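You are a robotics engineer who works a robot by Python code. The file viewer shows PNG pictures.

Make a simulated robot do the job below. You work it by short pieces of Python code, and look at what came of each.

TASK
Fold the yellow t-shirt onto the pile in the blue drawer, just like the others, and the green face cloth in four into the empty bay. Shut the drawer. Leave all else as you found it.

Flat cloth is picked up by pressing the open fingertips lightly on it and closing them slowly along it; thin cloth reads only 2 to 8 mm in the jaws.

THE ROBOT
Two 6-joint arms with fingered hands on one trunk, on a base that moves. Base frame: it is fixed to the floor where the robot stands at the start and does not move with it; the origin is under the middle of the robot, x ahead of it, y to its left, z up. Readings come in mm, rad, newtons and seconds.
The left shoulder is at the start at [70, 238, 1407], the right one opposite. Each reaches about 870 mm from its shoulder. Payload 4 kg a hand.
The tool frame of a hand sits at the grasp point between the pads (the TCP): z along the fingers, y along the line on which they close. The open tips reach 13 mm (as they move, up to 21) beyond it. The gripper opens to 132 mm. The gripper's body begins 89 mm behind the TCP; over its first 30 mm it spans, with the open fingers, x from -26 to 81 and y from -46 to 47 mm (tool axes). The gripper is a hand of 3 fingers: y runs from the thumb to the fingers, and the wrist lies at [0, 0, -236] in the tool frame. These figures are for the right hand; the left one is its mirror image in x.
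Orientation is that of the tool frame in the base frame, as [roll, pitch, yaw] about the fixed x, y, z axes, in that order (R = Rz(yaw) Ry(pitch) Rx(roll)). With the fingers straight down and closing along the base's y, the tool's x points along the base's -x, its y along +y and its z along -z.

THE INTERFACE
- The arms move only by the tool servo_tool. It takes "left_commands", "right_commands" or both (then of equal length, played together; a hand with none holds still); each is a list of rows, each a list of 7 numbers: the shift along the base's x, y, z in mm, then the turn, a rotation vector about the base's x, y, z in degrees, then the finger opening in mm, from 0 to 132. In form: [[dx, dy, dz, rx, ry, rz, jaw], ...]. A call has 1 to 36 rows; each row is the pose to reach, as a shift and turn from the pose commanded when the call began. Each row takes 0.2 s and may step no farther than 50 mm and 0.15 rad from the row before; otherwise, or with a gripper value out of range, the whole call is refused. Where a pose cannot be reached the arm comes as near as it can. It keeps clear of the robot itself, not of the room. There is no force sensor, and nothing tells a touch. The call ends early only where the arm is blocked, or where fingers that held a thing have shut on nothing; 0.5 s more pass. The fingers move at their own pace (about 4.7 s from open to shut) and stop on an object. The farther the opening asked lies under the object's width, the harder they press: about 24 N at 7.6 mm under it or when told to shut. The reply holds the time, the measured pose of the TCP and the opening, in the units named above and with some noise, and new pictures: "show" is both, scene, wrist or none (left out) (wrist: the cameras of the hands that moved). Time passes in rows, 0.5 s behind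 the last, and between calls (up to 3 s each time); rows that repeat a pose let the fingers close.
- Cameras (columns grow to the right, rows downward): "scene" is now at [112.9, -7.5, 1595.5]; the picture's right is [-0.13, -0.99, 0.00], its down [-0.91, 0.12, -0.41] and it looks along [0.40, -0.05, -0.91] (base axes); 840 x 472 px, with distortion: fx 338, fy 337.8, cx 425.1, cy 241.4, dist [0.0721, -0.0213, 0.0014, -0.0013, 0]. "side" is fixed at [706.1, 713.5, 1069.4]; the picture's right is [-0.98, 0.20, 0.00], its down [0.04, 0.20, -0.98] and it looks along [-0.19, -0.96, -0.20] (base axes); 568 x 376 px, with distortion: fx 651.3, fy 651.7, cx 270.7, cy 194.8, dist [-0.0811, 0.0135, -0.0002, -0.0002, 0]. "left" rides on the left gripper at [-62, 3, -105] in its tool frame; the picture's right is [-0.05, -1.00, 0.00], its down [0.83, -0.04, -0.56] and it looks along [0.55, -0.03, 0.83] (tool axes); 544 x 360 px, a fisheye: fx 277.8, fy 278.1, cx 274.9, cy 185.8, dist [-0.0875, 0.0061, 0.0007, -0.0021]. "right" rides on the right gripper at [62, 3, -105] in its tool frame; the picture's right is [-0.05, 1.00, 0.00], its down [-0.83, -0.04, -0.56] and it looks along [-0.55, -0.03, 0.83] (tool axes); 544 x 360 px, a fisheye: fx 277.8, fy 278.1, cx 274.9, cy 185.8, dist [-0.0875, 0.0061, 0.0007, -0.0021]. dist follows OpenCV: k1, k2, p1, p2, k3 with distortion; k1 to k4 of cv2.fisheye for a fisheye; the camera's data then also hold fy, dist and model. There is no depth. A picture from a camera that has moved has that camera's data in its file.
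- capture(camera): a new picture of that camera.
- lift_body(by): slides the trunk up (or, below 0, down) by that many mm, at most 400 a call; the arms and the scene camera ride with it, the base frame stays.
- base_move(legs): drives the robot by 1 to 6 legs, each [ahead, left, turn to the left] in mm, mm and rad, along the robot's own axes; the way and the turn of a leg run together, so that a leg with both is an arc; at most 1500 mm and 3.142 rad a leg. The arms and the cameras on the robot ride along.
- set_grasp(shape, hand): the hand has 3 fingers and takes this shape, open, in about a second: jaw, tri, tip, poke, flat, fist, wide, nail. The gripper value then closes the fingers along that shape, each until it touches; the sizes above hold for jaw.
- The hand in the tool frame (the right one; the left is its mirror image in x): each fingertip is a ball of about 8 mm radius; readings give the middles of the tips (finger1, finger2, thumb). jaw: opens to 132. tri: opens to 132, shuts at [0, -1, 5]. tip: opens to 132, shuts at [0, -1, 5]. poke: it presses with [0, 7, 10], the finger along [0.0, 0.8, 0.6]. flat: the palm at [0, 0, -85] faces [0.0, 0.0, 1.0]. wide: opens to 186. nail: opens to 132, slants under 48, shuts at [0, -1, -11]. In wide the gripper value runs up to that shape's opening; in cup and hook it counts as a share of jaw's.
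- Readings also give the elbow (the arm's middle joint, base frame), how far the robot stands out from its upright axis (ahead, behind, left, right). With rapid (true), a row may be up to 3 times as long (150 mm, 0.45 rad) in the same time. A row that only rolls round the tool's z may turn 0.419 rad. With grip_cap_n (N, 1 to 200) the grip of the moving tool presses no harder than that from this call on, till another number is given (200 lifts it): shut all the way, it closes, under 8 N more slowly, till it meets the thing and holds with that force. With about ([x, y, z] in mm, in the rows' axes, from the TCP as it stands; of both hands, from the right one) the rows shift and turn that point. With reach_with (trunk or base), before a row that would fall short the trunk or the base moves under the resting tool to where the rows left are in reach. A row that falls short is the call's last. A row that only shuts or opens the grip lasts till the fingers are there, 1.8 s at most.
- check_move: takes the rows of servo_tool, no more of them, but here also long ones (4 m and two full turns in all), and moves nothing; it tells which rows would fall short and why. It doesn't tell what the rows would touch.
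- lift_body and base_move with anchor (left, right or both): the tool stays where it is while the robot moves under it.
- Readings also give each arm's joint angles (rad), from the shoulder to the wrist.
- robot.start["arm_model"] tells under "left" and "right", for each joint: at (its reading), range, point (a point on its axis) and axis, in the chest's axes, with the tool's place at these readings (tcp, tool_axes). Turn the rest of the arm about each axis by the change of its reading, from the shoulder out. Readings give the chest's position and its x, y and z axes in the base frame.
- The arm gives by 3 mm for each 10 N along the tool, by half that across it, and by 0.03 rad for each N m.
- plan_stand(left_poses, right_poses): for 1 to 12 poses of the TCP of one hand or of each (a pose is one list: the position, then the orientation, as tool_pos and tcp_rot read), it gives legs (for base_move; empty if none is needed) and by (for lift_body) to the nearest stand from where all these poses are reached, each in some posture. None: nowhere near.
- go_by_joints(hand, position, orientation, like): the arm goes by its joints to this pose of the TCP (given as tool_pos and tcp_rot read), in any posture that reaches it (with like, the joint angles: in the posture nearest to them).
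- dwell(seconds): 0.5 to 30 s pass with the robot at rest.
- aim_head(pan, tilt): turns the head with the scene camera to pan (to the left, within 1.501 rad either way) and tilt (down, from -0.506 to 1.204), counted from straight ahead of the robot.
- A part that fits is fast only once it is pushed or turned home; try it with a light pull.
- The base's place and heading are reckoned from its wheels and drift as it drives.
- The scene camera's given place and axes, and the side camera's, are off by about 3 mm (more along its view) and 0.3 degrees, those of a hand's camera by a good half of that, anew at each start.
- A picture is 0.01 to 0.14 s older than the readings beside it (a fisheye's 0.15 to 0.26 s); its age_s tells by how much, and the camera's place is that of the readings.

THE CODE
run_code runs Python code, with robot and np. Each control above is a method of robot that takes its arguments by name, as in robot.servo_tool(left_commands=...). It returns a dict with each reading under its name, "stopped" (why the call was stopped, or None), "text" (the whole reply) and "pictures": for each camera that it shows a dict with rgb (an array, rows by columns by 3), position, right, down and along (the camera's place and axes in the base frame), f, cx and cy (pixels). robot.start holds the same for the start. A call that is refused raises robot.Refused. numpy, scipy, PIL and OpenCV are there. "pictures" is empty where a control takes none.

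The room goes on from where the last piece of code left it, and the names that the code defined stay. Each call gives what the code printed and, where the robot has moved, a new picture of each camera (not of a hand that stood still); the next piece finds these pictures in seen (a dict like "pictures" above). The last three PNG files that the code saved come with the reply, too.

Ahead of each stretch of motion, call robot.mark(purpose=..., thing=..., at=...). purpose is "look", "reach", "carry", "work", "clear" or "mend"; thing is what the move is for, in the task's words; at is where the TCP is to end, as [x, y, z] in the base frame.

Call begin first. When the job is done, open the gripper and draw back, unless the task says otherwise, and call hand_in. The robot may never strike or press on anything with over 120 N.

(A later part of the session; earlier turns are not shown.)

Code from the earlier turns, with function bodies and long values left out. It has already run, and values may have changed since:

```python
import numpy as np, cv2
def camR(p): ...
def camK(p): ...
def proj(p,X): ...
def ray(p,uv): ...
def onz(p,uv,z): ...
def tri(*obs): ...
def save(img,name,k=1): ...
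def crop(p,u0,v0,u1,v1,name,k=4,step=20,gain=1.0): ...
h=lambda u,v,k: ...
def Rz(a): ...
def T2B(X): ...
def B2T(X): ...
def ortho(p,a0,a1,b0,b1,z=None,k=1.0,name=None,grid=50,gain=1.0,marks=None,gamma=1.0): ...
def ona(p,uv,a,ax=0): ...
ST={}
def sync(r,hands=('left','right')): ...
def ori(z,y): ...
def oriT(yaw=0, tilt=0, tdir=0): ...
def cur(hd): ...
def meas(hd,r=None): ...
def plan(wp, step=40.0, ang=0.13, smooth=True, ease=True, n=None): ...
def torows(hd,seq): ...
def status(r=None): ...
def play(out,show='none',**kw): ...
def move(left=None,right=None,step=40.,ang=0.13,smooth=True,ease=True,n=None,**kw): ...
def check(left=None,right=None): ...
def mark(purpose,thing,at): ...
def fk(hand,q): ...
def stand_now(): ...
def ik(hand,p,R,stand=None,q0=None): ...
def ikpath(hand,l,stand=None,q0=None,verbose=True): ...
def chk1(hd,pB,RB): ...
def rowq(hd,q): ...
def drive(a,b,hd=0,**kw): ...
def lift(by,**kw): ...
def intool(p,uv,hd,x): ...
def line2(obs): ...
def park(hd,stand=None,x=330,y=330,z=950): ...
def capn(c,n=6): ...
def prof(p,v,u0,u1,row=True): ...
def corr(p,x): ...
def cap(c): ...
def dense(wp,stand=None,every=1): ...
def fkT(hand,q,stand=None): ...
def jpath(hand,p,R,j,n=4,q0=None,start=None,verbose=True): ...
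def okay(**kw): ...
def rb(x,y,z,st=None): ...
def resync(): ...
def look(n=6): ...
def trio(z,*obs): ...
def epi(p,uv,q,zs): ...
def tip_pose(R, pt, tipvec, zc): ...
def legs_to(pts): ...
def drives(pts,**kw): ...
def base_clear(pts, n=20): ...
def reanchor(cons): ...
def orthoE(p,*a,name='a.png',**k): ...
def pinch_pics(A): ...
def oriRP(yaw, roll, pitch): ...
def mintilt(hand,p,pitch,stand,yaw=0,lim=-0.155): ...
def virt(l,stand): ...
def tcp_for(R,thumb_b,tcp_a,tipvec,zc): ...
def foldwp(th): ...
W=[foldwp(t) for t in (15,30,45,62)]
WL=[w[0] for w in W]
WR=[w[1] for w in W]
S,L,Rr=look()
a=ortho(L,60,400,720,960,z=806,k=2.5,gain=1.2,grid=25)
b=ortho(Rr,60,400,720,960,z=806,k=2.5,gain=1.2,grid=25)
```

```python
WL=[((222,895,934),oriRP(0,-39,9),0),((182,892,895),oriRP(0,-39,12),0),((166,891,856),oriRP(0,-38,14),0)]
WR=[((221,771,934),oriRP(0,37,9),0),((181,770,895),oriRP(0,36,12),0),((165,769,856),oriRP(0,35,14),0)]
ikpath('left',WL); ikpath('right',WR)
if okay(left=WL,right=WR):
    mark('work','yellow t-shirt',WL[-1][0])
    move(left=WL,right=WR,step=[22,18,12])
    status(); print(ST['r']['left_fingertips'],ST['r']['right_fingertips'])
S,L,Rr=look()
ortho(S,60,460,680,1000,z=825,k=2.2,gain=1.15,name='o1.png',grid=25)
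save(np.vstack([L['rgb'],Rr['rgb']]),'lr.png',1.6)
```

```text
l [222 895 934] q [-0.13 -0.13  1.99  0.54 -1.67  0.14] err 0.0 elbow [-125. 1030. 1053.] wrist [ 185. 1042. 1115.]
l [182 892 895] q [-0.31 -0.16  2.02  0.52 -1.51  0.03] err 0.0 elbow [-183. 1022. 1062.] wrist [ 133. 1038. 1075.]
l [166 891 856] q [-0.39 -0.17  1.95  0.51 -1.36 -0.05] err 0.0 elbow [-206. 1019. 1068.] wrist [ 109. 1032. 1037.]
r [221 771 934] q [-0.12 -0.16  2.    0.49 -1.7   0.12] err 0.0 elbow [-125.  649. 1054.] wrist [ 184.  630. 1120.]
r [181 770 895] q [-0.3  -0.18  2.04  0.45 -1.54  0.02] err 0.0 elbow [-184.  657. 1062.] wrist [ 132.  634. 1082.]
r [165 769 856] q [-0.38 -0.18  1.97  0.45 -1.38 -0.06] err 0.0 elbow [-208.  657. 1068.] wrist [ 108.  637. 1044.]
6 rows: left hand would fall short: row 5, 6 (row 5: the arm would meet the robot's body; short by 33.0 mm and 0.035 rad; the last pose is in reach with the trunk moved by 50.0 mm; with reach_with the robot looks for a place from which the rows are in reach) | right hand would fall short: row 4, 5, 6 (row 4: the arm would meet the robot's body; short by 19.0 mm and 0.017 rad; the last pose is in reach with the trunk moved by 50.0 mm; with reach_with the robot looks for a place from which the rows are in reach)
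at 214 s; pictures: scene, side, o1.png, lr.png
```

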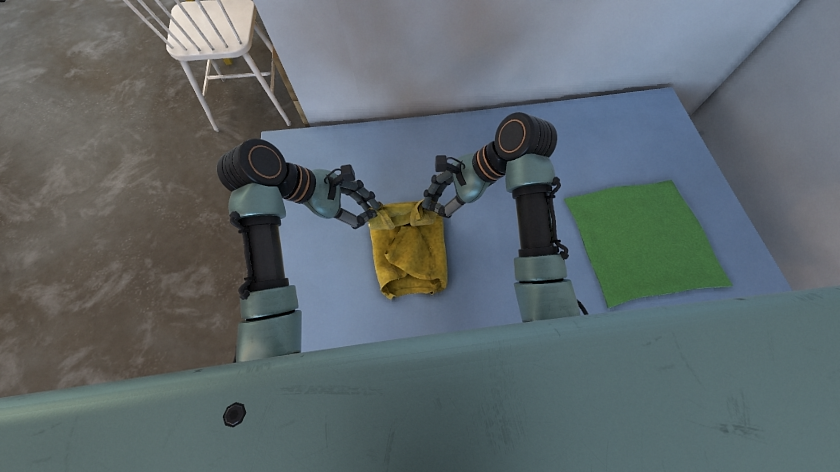

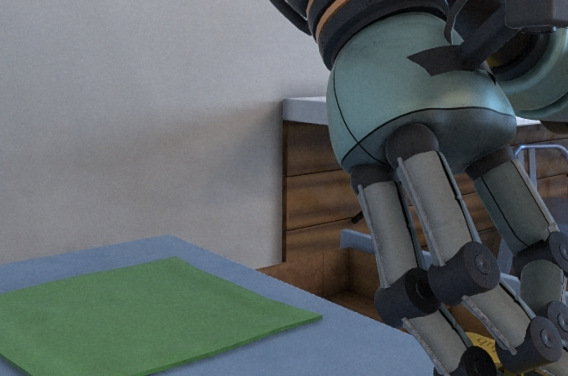

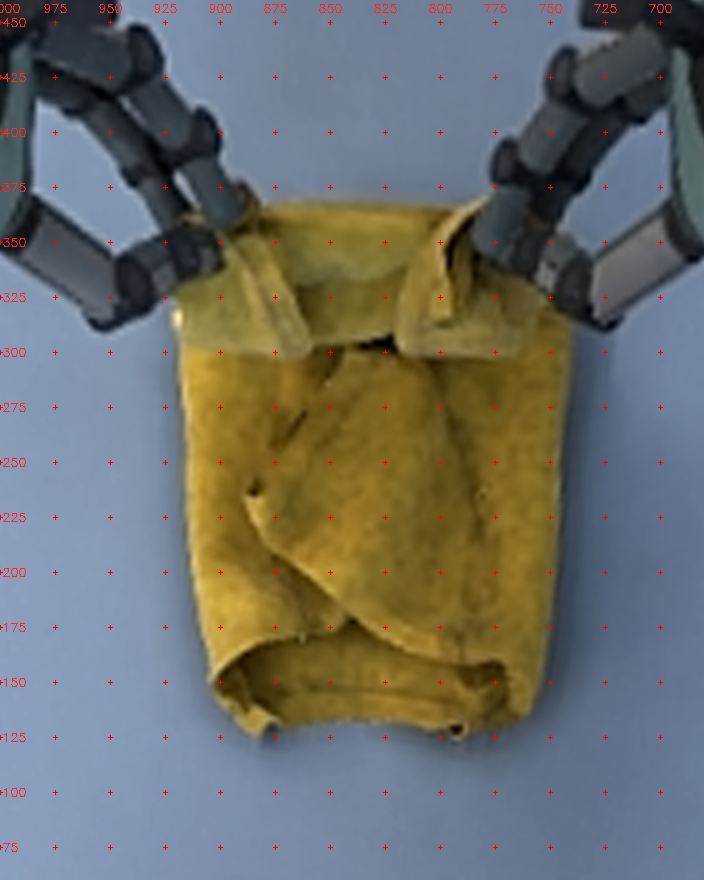

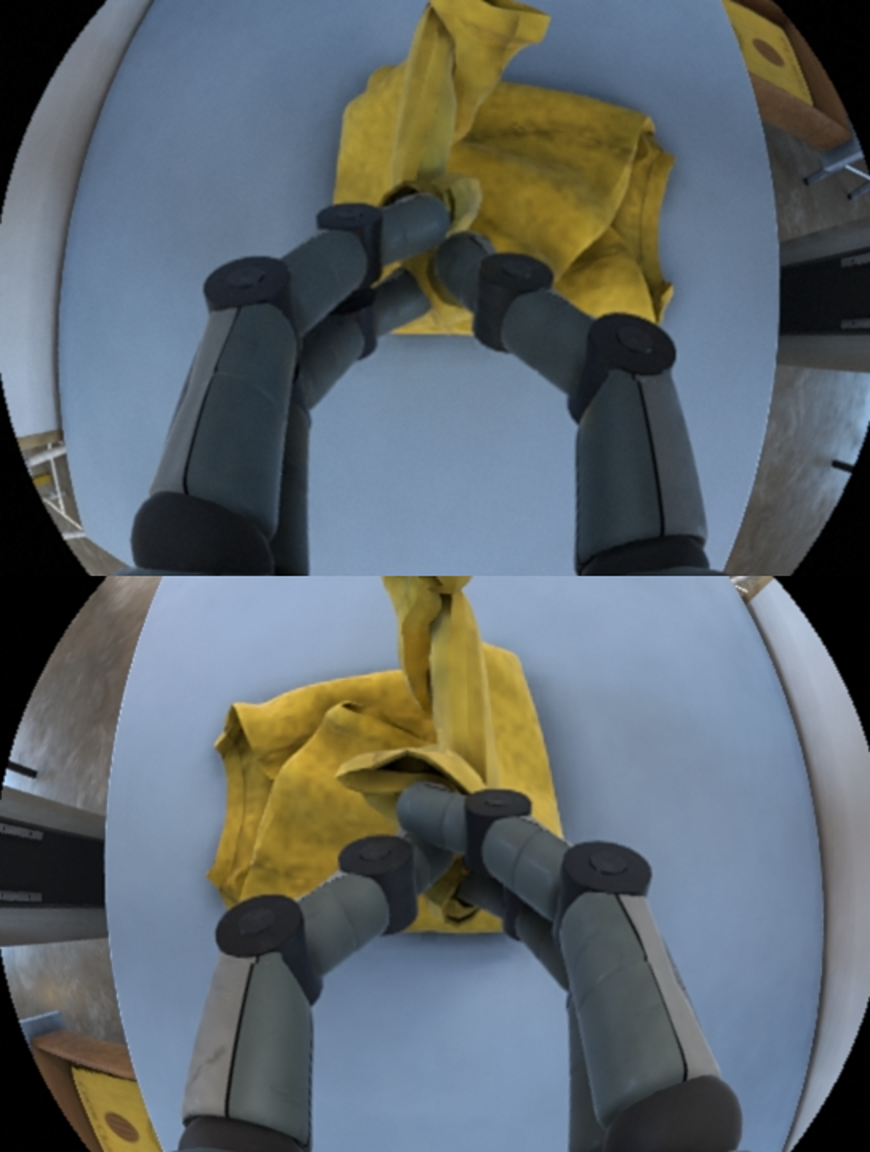

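```python
for st in ((-186,837,-0.4,1488),(-260,830,0,1488)):
  print(st)
  for p,pit in (((222,895,934),9),((166,891,856),14),((155,890,820),14),((155,890,820),25),((155,890,820),34),((200,890,920),25),((260,890,1000),10),((300,890,1060),5),((250,890,1060),5)):
    q=(p[0],p[1]+(st[1]-837)*0,p[2])
    print('  ',p,pit,mintilt('left',p,pit,st,lim=-0.145),'|',mintilt('right',(p[0],1660-p[1],p[2]),pit,st,lim=-0.145))
```

```text
(-186, 837, -0.4, 1488)
   (222, 895, 934) 9 (34, [-0.13, -0.14, 1.66, 0.45, -1.38, -0.03], [-129.0, 1028.0, 1170.0]) | (32, [-0.12, -0.14, 1.67, 0.42, -1.4, -0.03], [-130.0, 644.0, 1170.0])
   (166, 891, 856) 14 (36, [-0.29, -0.13, 1.51, 0.58, -1.05, -0.22], [-178.0, 1034.0, 1175.0]) | (32, [-0.29, -0.14, 1.55, 0.49, -1.07, -0.19], [-182.0, 644.0, 1176.0])
   (155, 890, 820) 14 (34, [-0.27, -0.13, 1.39, 0.58, -0.95, -0.27], [-173.0, 1032.0, 1174.0]) | (32, [-0.27, -0.13, 1.4, 0.54, -0.96, -0.26], [-176.0, 640.0, 1174.0])
   (155, 890, 820) 25 (36, [-0.36, -0.14, 1.38, 0.76, -0.71, -0.43], [-200.0, 1030.0, 1181.0]) | (34, [-0.36, -0.13, 1.4, 0.71, -0.72, -0.41], [-204.0, 641.0, 1180.0])
   (155, 890, 820) 34 (40, [-0.39, -0.13, 1.31, 1.12, -0.56, -0.74], [-211.0, 1032.0, 1183.0]) | (36, [-0.4, -0.14, 1.36, 0.98, -0.55, -0.67], [-217.0, 643.0, 1185.0])
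   (200, 890, 920) 25 (42, [-0.36, -0.13, 1.7, 0.71, -0.98, -0.19], [-200.0, 1034.0, 1180.0]) | (38, [-0.36, -0.14, 1.73, 0.61, -1.0, -0.17], [-203.0, 643.0, 1181.0])
   (260, 890, 1000) 10 (38, [-0.03, -0.13, 1.74, 0.53, -1.51, 0.07], [-98.0, 1033.0, 1170.0]) | (36, [-0.02, -0.12, 1.74, 0.5, -1.54, 0.07], [-97.0, 638.0, 1170.0])
   (300, 890, 1060) 5 (36, [0.18, -0.14, 1.7, 0.49, -1.74, 0.17], [-30.0, 1029.0, 1182.0]) | (34, [0.19, -0.14, 1.7, 0.46, -1.77, 0.16], [-29.0, 642.0, 1183.0])
   (250, 890, 1060) 5 (38, [0.03, -0.14, 1.87, 0.53, -1.76, 0.17], [-79.0, 1028.0, 1172.0]) | (36, [0.04, -0.14, 1.87, 0.5, -1.79, 0.16], [-78.0, 643.0, 1173.0])
(-260, 830, 0, 1488)
   (222, 895, 934) 9 (30, [0.11, -0.14, 1.43, 0.38, -1.37, 0.0], [-129.0, 1022.0, 1176.0]) | (30, [0.11, -0.14, 1.43, 0.38, -1.37, 0.0], [-129.0, 638.0, 1176.0])
   (166, 891, 856) 14 (32, [-0.07, -0.13, 1.34, 0.48, -1.07, -0.15], [-185.0, 1026.0, 1170.0]) | (32, [-0.07, -0.13, 1.34, 0.48, -1.07, -0.15], [-185.0, 634.0, 1170.0])
   (155, 890, 820) 14 (30, [-0.05, -0.14, 1.22, 0.47, -0.96, -0.19], [-180.0, 1024.0, 1170.0]) | (30, [-0.05, -0.14, 1.21, 0.47, -0.96, -0.19], [-180.0, 636.0, 1170.0])
   (155, 890, 820) 25 (32, [-0.16, -0.14, 1.25, 0.6, -0.73, -0.31], [-212.0, 1022.0, 1171.0]) | (32, [-0.16, -0.14, 1.25, 0.6, -0.73, -0.31], [-212.0, 638.0, 1171.0])
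   (155, 890, 820) 34 (36, [-0.2, -0.14, 1.21, 0.9, -0.55, -0.55], [-228.0, 1024.0, 1171.0]) | (36, [-0.2, -0.14, 1.21, 0.9, -0.55, -0.55], [-228.0, 636.0, 1172.0])
   (200, 890, 920) 25 (38, [-0.14, -0.13, 1.54, 0.59, -1.01, -0.12], [-206.0, 1027.0, 1170.0]) | (38, [-0.14, -0.13, 1.54, 0.59, -1.01, -0.12], [-206.0, 633.0, 1170.0])
   (260, 890, 1000) 10 (34, [0.21, -0.13, 1.48, 0.46, -1.49, 0.08], [-98.0, 1027.0, 1184.0]) | (34, [0.21, -0.13, 1.48, 0.46, -1.49, 0.08], [-98.0, 633.0, 1184.0])
   (300, 890, 1060) 5 (32, [0.43, -0.13, 1.38, 0.44, -1.68, 0.15], [-34.0, 1026.0, 1212.0]) | (32, [0.43, -0.13, 1.38, 0.44, -1.68, 0.15], [-34.0, 634.0, 1212.0])
   (250, 890, 1060) 5 (34, [0.26, -0.14, 1.61, 0.46, -1.74, 0.16], [-81.0, 1024.0, 1190.0]) | (34, [0.26, -0.14, 1.61, 0.46, -1.74, 0.16], [-81.0, 636.0, 1190.0])
at 214 s; pictures: none, as the robot has not moved
```

```python
old={h:cur(h) for h in ('left','right')}
lift(115,anchor='both'); resync() if False else None
WL=[((222,895,934),oriRP(0,-36,9),0),((182,892,895),oriRP(0,-36,12),0),((166,891,856),oriRP(0,-36,14),0)]
WR=[((221,771,934),oriRP(0,35,9),0),((181,770,895),oriRP(0,34,12),0),((165,769,856),oriRP(0,33,14),0)]
if okay(left=WL,right=WR):
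    move(left=WL,right=WR,step=[22,18,12])
    status(); print(ST['r']['left_fingertips'],ST['r']['right_fingertips'])
S,L,Rr=look()
ortho(S,60,460,680,1000,z=825,k=2.2,gain=1.15,name='o1.png',grid=25)
save(np.vstack([L['rgb'],Rr['rgb']]),'lr.png',1.6)
```

```text
left [280.5 897.6 955.2] cmd [280.5 897.6 955.2] z [ 0.08 -0.6  -0.79] y [1.   0.05 0.06] jaw 0.0 q [0.093, -0.087, 0.0, 1.489, 0.56, -1.496, 0.01] elbow [ -56. 1045. 1170.]
right [278.6 773.3 955.7] cmd [278.6 773.3 955.7] z [ 0.08  0.6  -0.8 ] y [ 1.   -0.05  0.06] jaw 0.0 q [0.091, -0.091, 0.0, 1.494, 0.555, -1.503, 0.014] elbow [ -57.  628. 1170.]
t 216.2 robot [-186.  837.] -0.4 chest z 1485.0 stopped None
6 rows: every row is in reach
left [165.6 890.6 856.5] cmd [166. 891. 856.] z [ 0.24 -0.57 -0.78] y [0.97 0.14 0.2 ] jaw 0.0 q [-0.3, -0.131, 0.0, 1.539, 0.579, -1.065, -0.22] elbow [-181. 1031. 1173.]
right [164.9 769.1 856.9] cmd [165. 769. 856.] z [ 0.24  0.53 -0.82] y [ 0.97 -0.13  0.2 ] jaw 0.0 q [-0.311, -0.133, 0.0, 1.574, 0.511, -1.075, -0.19] elbow [-184.  641. 1174.]
t 218.9 robot [-186.  837.] -0.4 chest z 1485.0 stopped None
[[-10.9, 6.1, 6.8], [11.5, 9.7, 6.7], [0.3, -7.0, 4.8]] [[11.9, -2.9, 2.6], [-11.7, 8.8, 6.7], [-0.1, -4.4, 4.4]]
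at 219 s; pictures: scene, right, left, side, o1.png, lr.png
```

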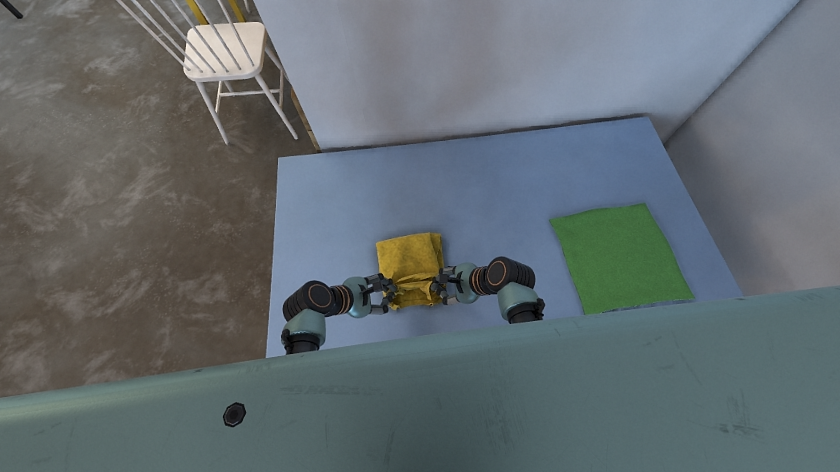

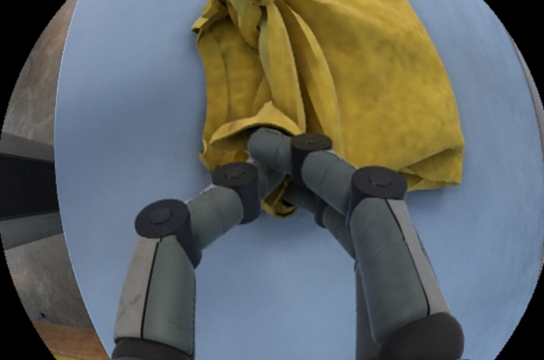

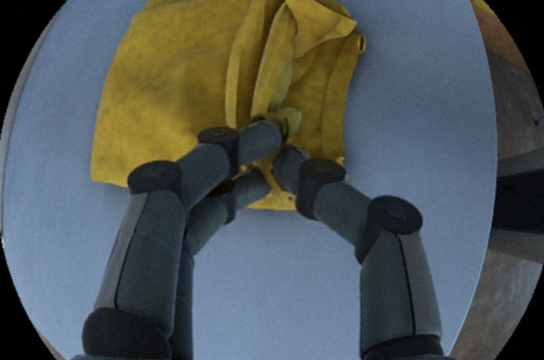

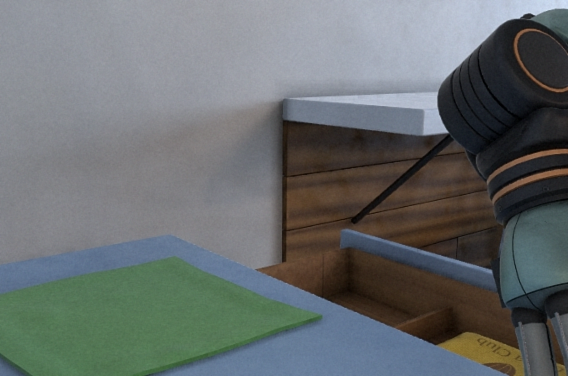

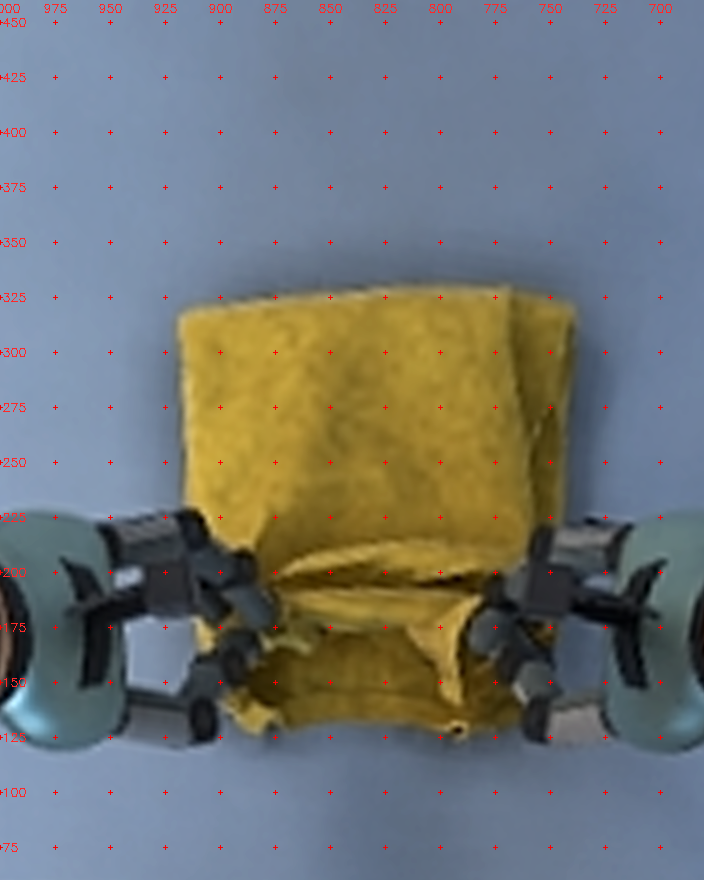

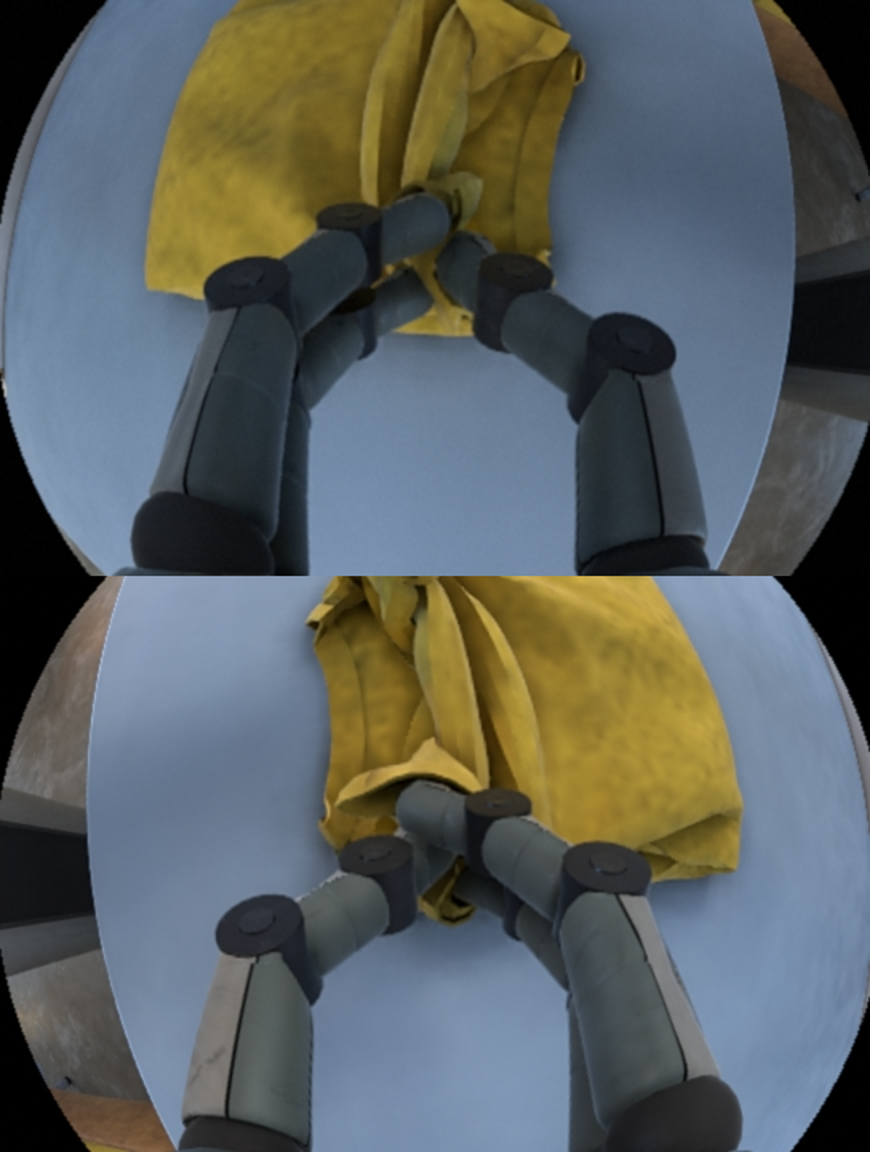

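```python
WL=[((186,891,880),oriRP(0,-38,22),0),((191,891,852),oriRP(0,-38,28),0)]
WR=[((183,769,880),oriRP(0,35,22),0),((186,769,852),oriRP(0,35,28),0)]
ikpath('left',WL); ikpath('right',WR)
if okay(left=WL,right=WR):
    mark('work','yellow t-shirt',WL[-1][0])
    move(left=WL,right=WR,step=14)
    status()
S,L,Rr=look()
ortho(S,60,460,680,1000,z=825,k=2.2,gain=1.15,name='o1.png',grid=25)
save(np.vstack([L['rgb'],Rr['rgb']]),'lr.png',1.6)
```

```text
l [186 891 880] q [-0.34 -0.14  1.6   0.64 -0.95 -0.23] err 0.0 elbow [-194. 1030. 1176.] wrist [  97. 1026. 1053.]
l [191 891 852] q [-0.34 -0.14  1.47  0.75 -0.75 -0.36] err 0.0 elbow [-194. 1030. 1176.] wrist [  80. 1020. 1017.]
r [183 769 880] q [-0.35 -0.14  1.63  0.57 -0.97 -0.21] err 0.0 elbow [-200.  644. 1177.] wrist [  94.  643. 1060.]
r [186 769 852] q [-0.36 -0.14  1.51  0.67 -0.76 -0.34] err 0.0 elbow [-201.  644. 1178.] wrist [  75.  649. 1023.]
2 rows: every row is in reach
left [190.6 890.6 853.2] cmd [191. 891. 852.] z [ 0.47 -0.54 -0.7 ] y [0.88 0.29 0.37] jaw 0.0 q [-0.347, -0.145, 0.0, 1.487, 0.742, -0.759, -0.363] elbow [-196. 1027. 1177.]
right [185.9 769.  852.9] cmd [186. 769. 852.] z [ 0.47  0.51 -0.72] y [ 0.88 -0.27  0.39] jaw 0.0 q [-0.37, -0.141, 0.0, 1.524, 0.679, -0.757, -0.34] elbow [-203.  643. 1179.]
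t 220.5 robot [-186.  837.] -0.4 chest z 1485.0 stopped None
at 220 s; pictures: scene, right, left, side, o1.png, lr.png
```

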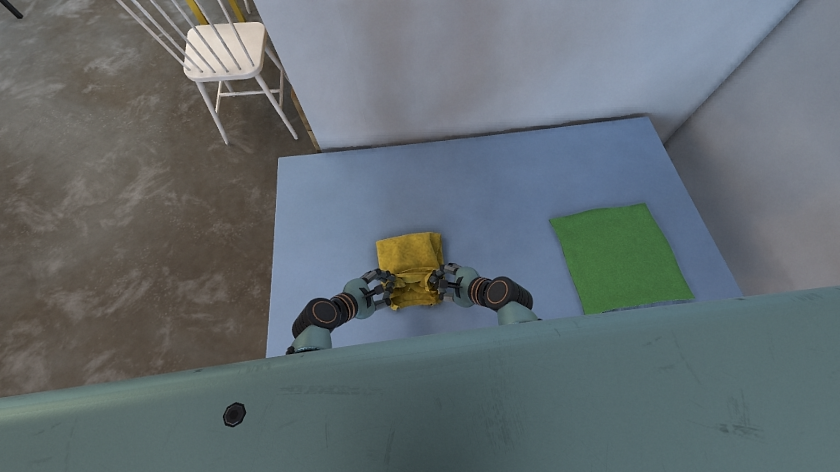

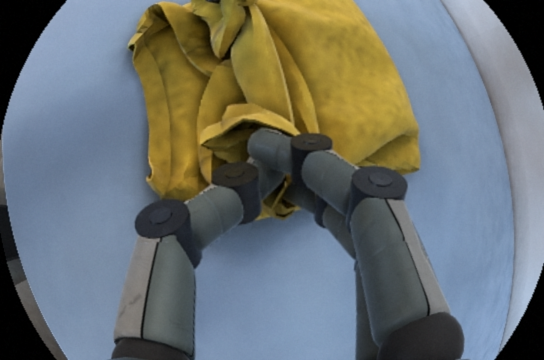

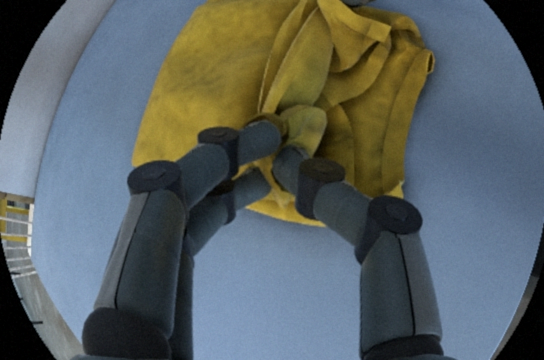

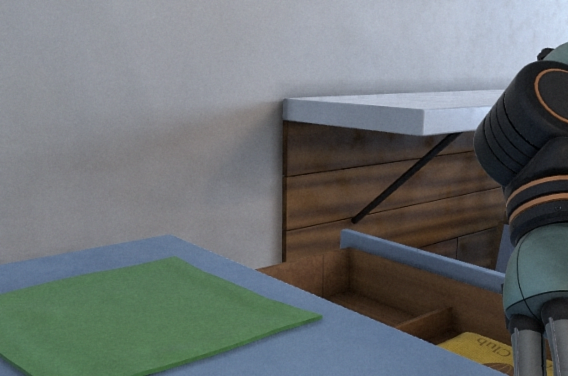

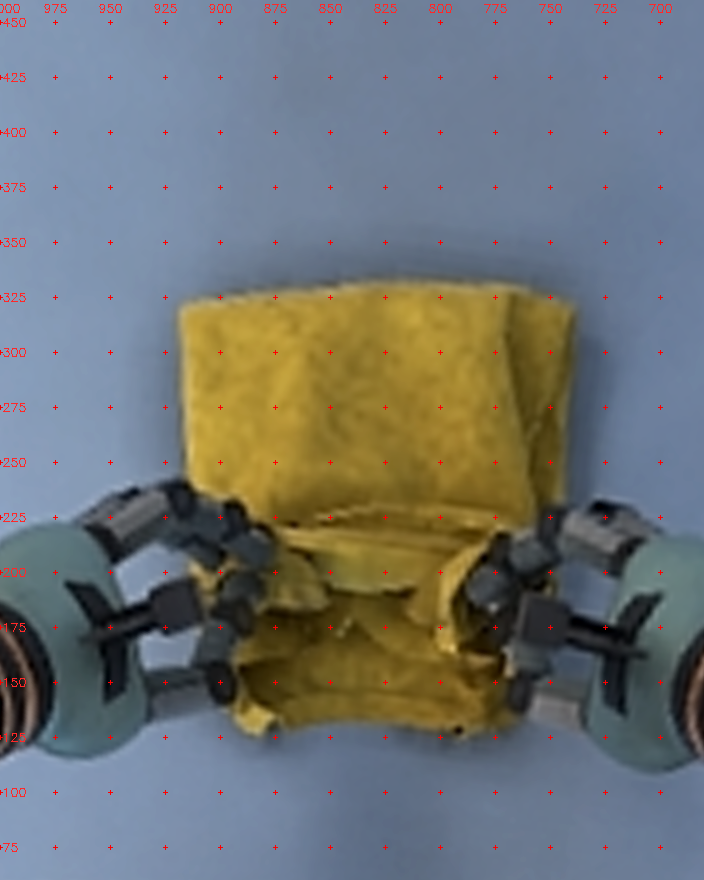

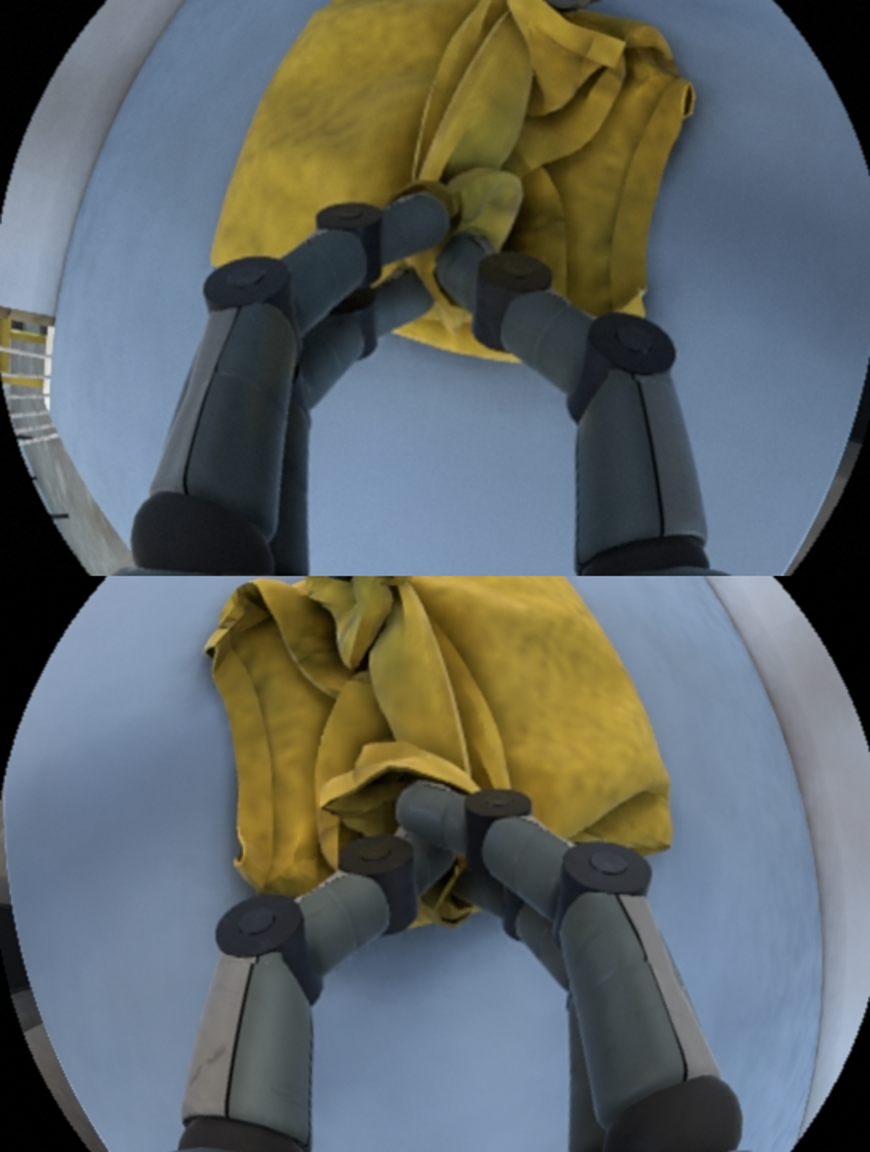

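```python
mark('clear','yellow t-shirt',(191,891,860))
move(left=[((191,892,860),None,50)],right=[((186,768,860),None,50)],n=1)
robot.dwell(seconds=0.5) if False else None
status()
S,L,Rr=look()
status()
ortho(S,60,460,680,1000,z=825,k=2.2,gain=1.15,name='o1.png',grid=25)
save(np.vstack([L['rgb'],Rr['rgb']]),'lr.png',1.6)
```

```text
left [190.5 892.1 860.7] cmd [191. 892. 860.] z [ 0.47 -0.54 -0.7 ] y [0.88 0.29 0.37] jaw 49.0 q [-0.36, -0.147, 0.0, 1.522, 0.724, -0.778, -0.342] elbow [-199. 1027. 1178.]
right [185.5 767.7 860.9] cmd [186. 768. 860.] z [ 0.47  0.51 -0.72] y [ 0.88 -0.27  0.39] jaw 47.4 q [-0.382, -0.143, 0.0, 1.562, 0.661, -0.778, -0.318] elbow [-207.  644. 1180.]
t 221.3 robot [-186.  837.] -0.4 chest z 1485.0 stopped None
left [190.5 892.1 860.7] cmd [191. 892. 860.] z [ 0.47 -0.54 -0.7 ] y [0.88 0.29 0.37] jaw 49.0 q [-0.36, -0.147, 0.0, 1.522, 0.724, -0.778, -0.342] elbow [-199. 1027. 1178.]
right [185.5 767.7 860.9] cmd [186. 768. 860.] z [ 0.47  0.51 -0.72] y [ 0.88 -0.27  0.39] jaw 47.4 q [-0.382, -0.143, 0.0, 1.562, 0.661, -0.778, -0.318] elbow [-207.  644. 1180.]
t 221.3 robot [-186.  837.] -0.4 chest z 1485.0 stopped None
at 221 s; pictures: scene, right, left, side, o1.png, lr.png
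```

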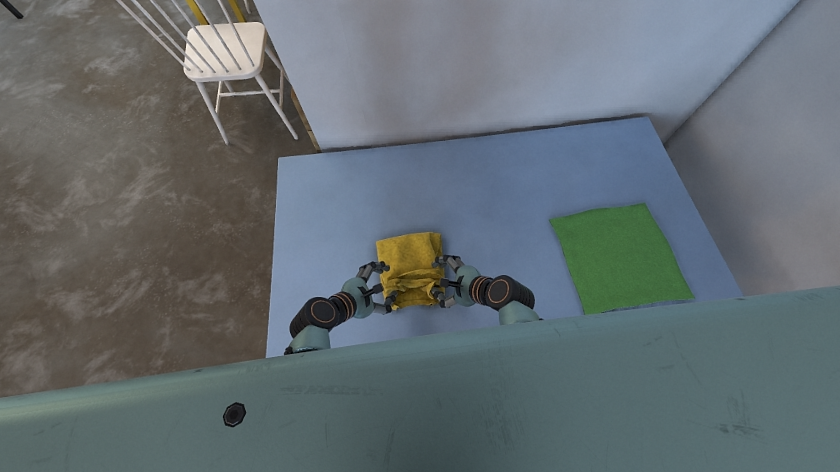

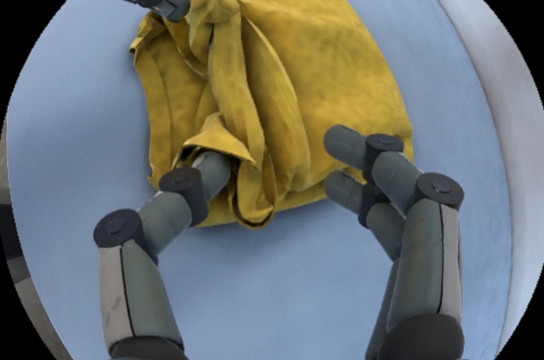

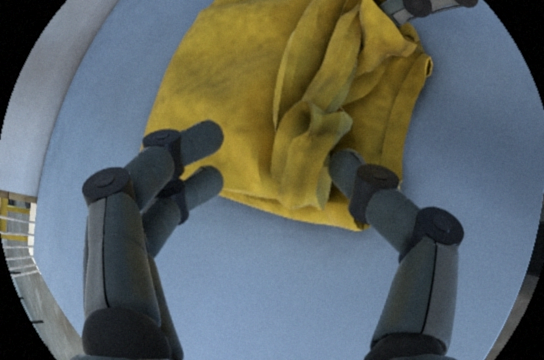

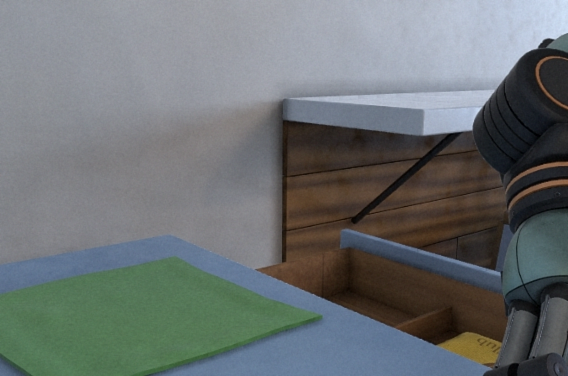

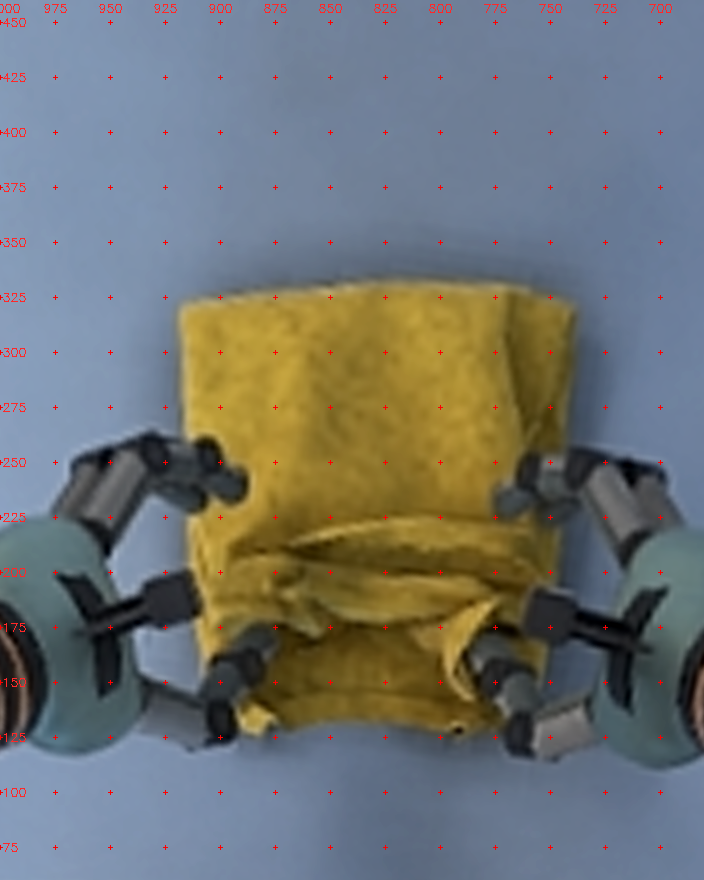

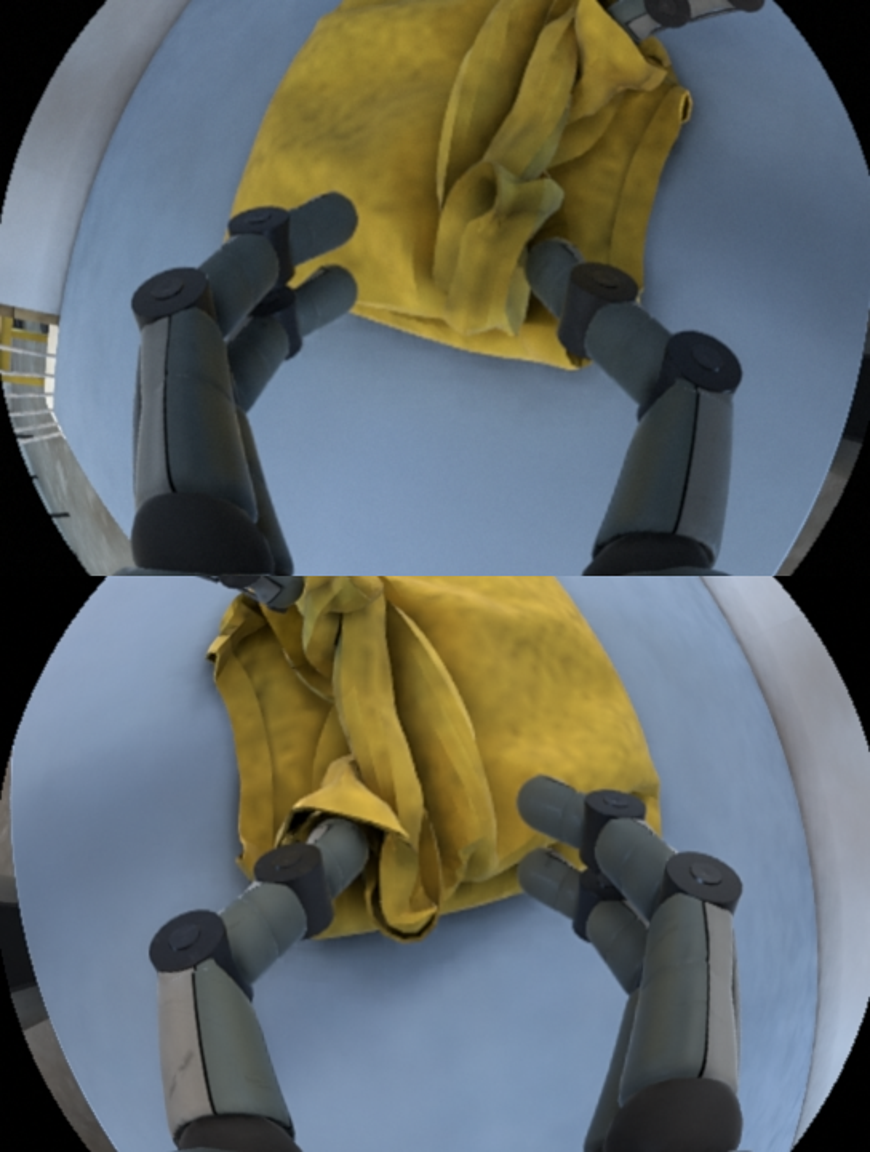

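```python
ims=[]
for z in (825,840,855):
    ims.append(np.hstack([ortho(c,110,340,730,930,z=z,k=2.0,gain=1.2,grid=25) for c in (L,Rr,S)]))
save(np.vstack(ims),'o2.png')
```

```text
at 221 s; pictures: o2.png
```

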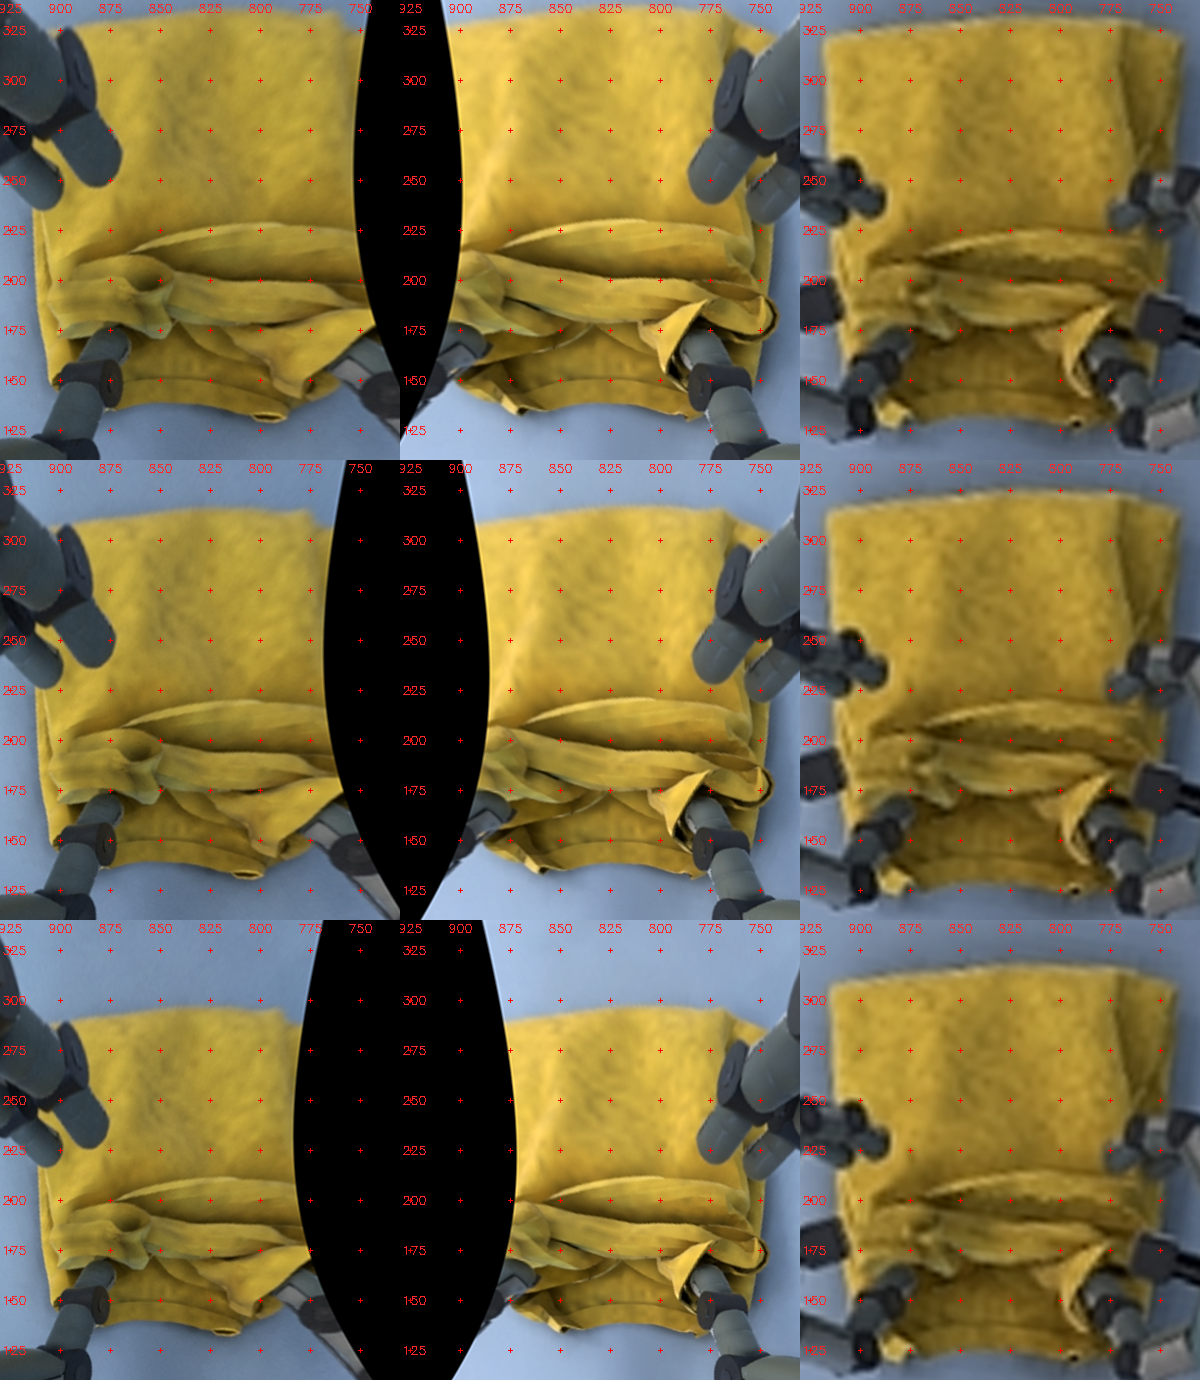

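```python
RL=oriRP(0,-38,5); RR_=oriRP(0,35,5)
def fp(hand,R,a,b,zc,op=50):
    return (tip_pose(R,(a,b),[12 if hand=='left' else -12,op/2+8,5],zc),R,op)
WL=[fp('left',RL,234,886,833),fp('left',RL,195,885,832),fp('left',RL,158,884,826),fp('left',oriRP(0,-37,10),160,892,856)]
WR=[fp('right',RR_,236,776,832),fp('right',RR_,195,777,831),fp('right',RR_,158,777,825),fp('right',oriRP(0,34,10),160,768,856)]
ikpath('left',WL); ikpath('right',WR)
if okay(left=WL,right=WR):
    mark('work','yellow t-shirt',WL[-2][0])
    move(left=WL,right=WR,step=[14,14,14,18])
    status()
S,L,Rr=look()
save(np.hstack([ortho(c,90,350,720,940,z=828,k=2.2,gain=1.2,grid=25) for c in (L,Rr,S)]),'o2.png')
save(np.vstack([L['rgb'],Rr['rgb']]),'lr.png',1.6)
```

```text
l [201. 878. 850.] q [-0.07 -0.11  1.31  0.59 -1.2  -0.18] err 0.0 elbow [-108. 1037. 1166.] wrist [ 180. 1023. 1036.]
l [162. 877. 849.] q [-0.19 -0.13  1.42  0.58 -1.2  -0.2 ] err 0.0 elbow [-146. 1033. 1168.] wrist [ 141. 1022. 1035.]
l [125. 876. 843.] q [-0.29 -0.13  1.48  0.58 -1.18 -0.23] err 0.0 elbow [-178. 1031. 1172.] wrist [ 104. 1021. 1029.]
l [127. 882. 871.] q [-0.38 -0.15  1.64  0.56 -1.16 -0.2 ] err 0.0 elbow [-206. 1025. 1180.] wrist [  86. 1022. 1057.]
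r [203. 785. 849.] q [-0.06 -0.13  1.32  0.52 -1.22 -0.17] err 0.0 elbow [-109.  638. 1166.] wrist [ 182.  650. 1042.]
r [162. 786. 848.] q [-0.19 -0.14  1.44  0.51 -1.22 -0.18] err 0.0 elbow [-149.  642. 1168.] wrist [ 141.  651. 1041.]
r [125. 786. 842.] q [-0.29 -0.15  1.5   0.51 -1.19 -0.21] err 0.0 elbow [-181.  645. 1173.] wrist [ 104.  651. 1035.]
r [127. 778. 870.] q [-0.38 -0.16  1.66  0.49 -1.17 -0.19] err 0.0 elbow [-209.  650. 1181.] wrist [  86.  648. 1063.]
7 rows: every row is in reach
left [125.4 881.9 871.7] cmd [126.6 881.9 870.6] z [ 0.17 -0.59 -0.79] y [0.99 0.1  0.14] jaw 49.6 q [-0.387, -0.157, 0.0, 1.653, 0.553, -1.168, -0.211] elbow [-207. 1024. 1181.]
right [125.8 778.1 870.9] cmd [126.6 778.4 870. ] z [ 0.17  0.55 -0.82] y [ 0.99 -0.1   0.14] jaw 49.6 q [-0.394, -0.161, 0.0, 1.682, 0.483, -1.176, -0.185] elbow [-210.  650. 1182.]
t 224.3 robot [-186.  837.] -0.4 chest z 1485.0 stopped None
at 224 s; pictures: scene, right, left, side, o2.png, lr.png
```

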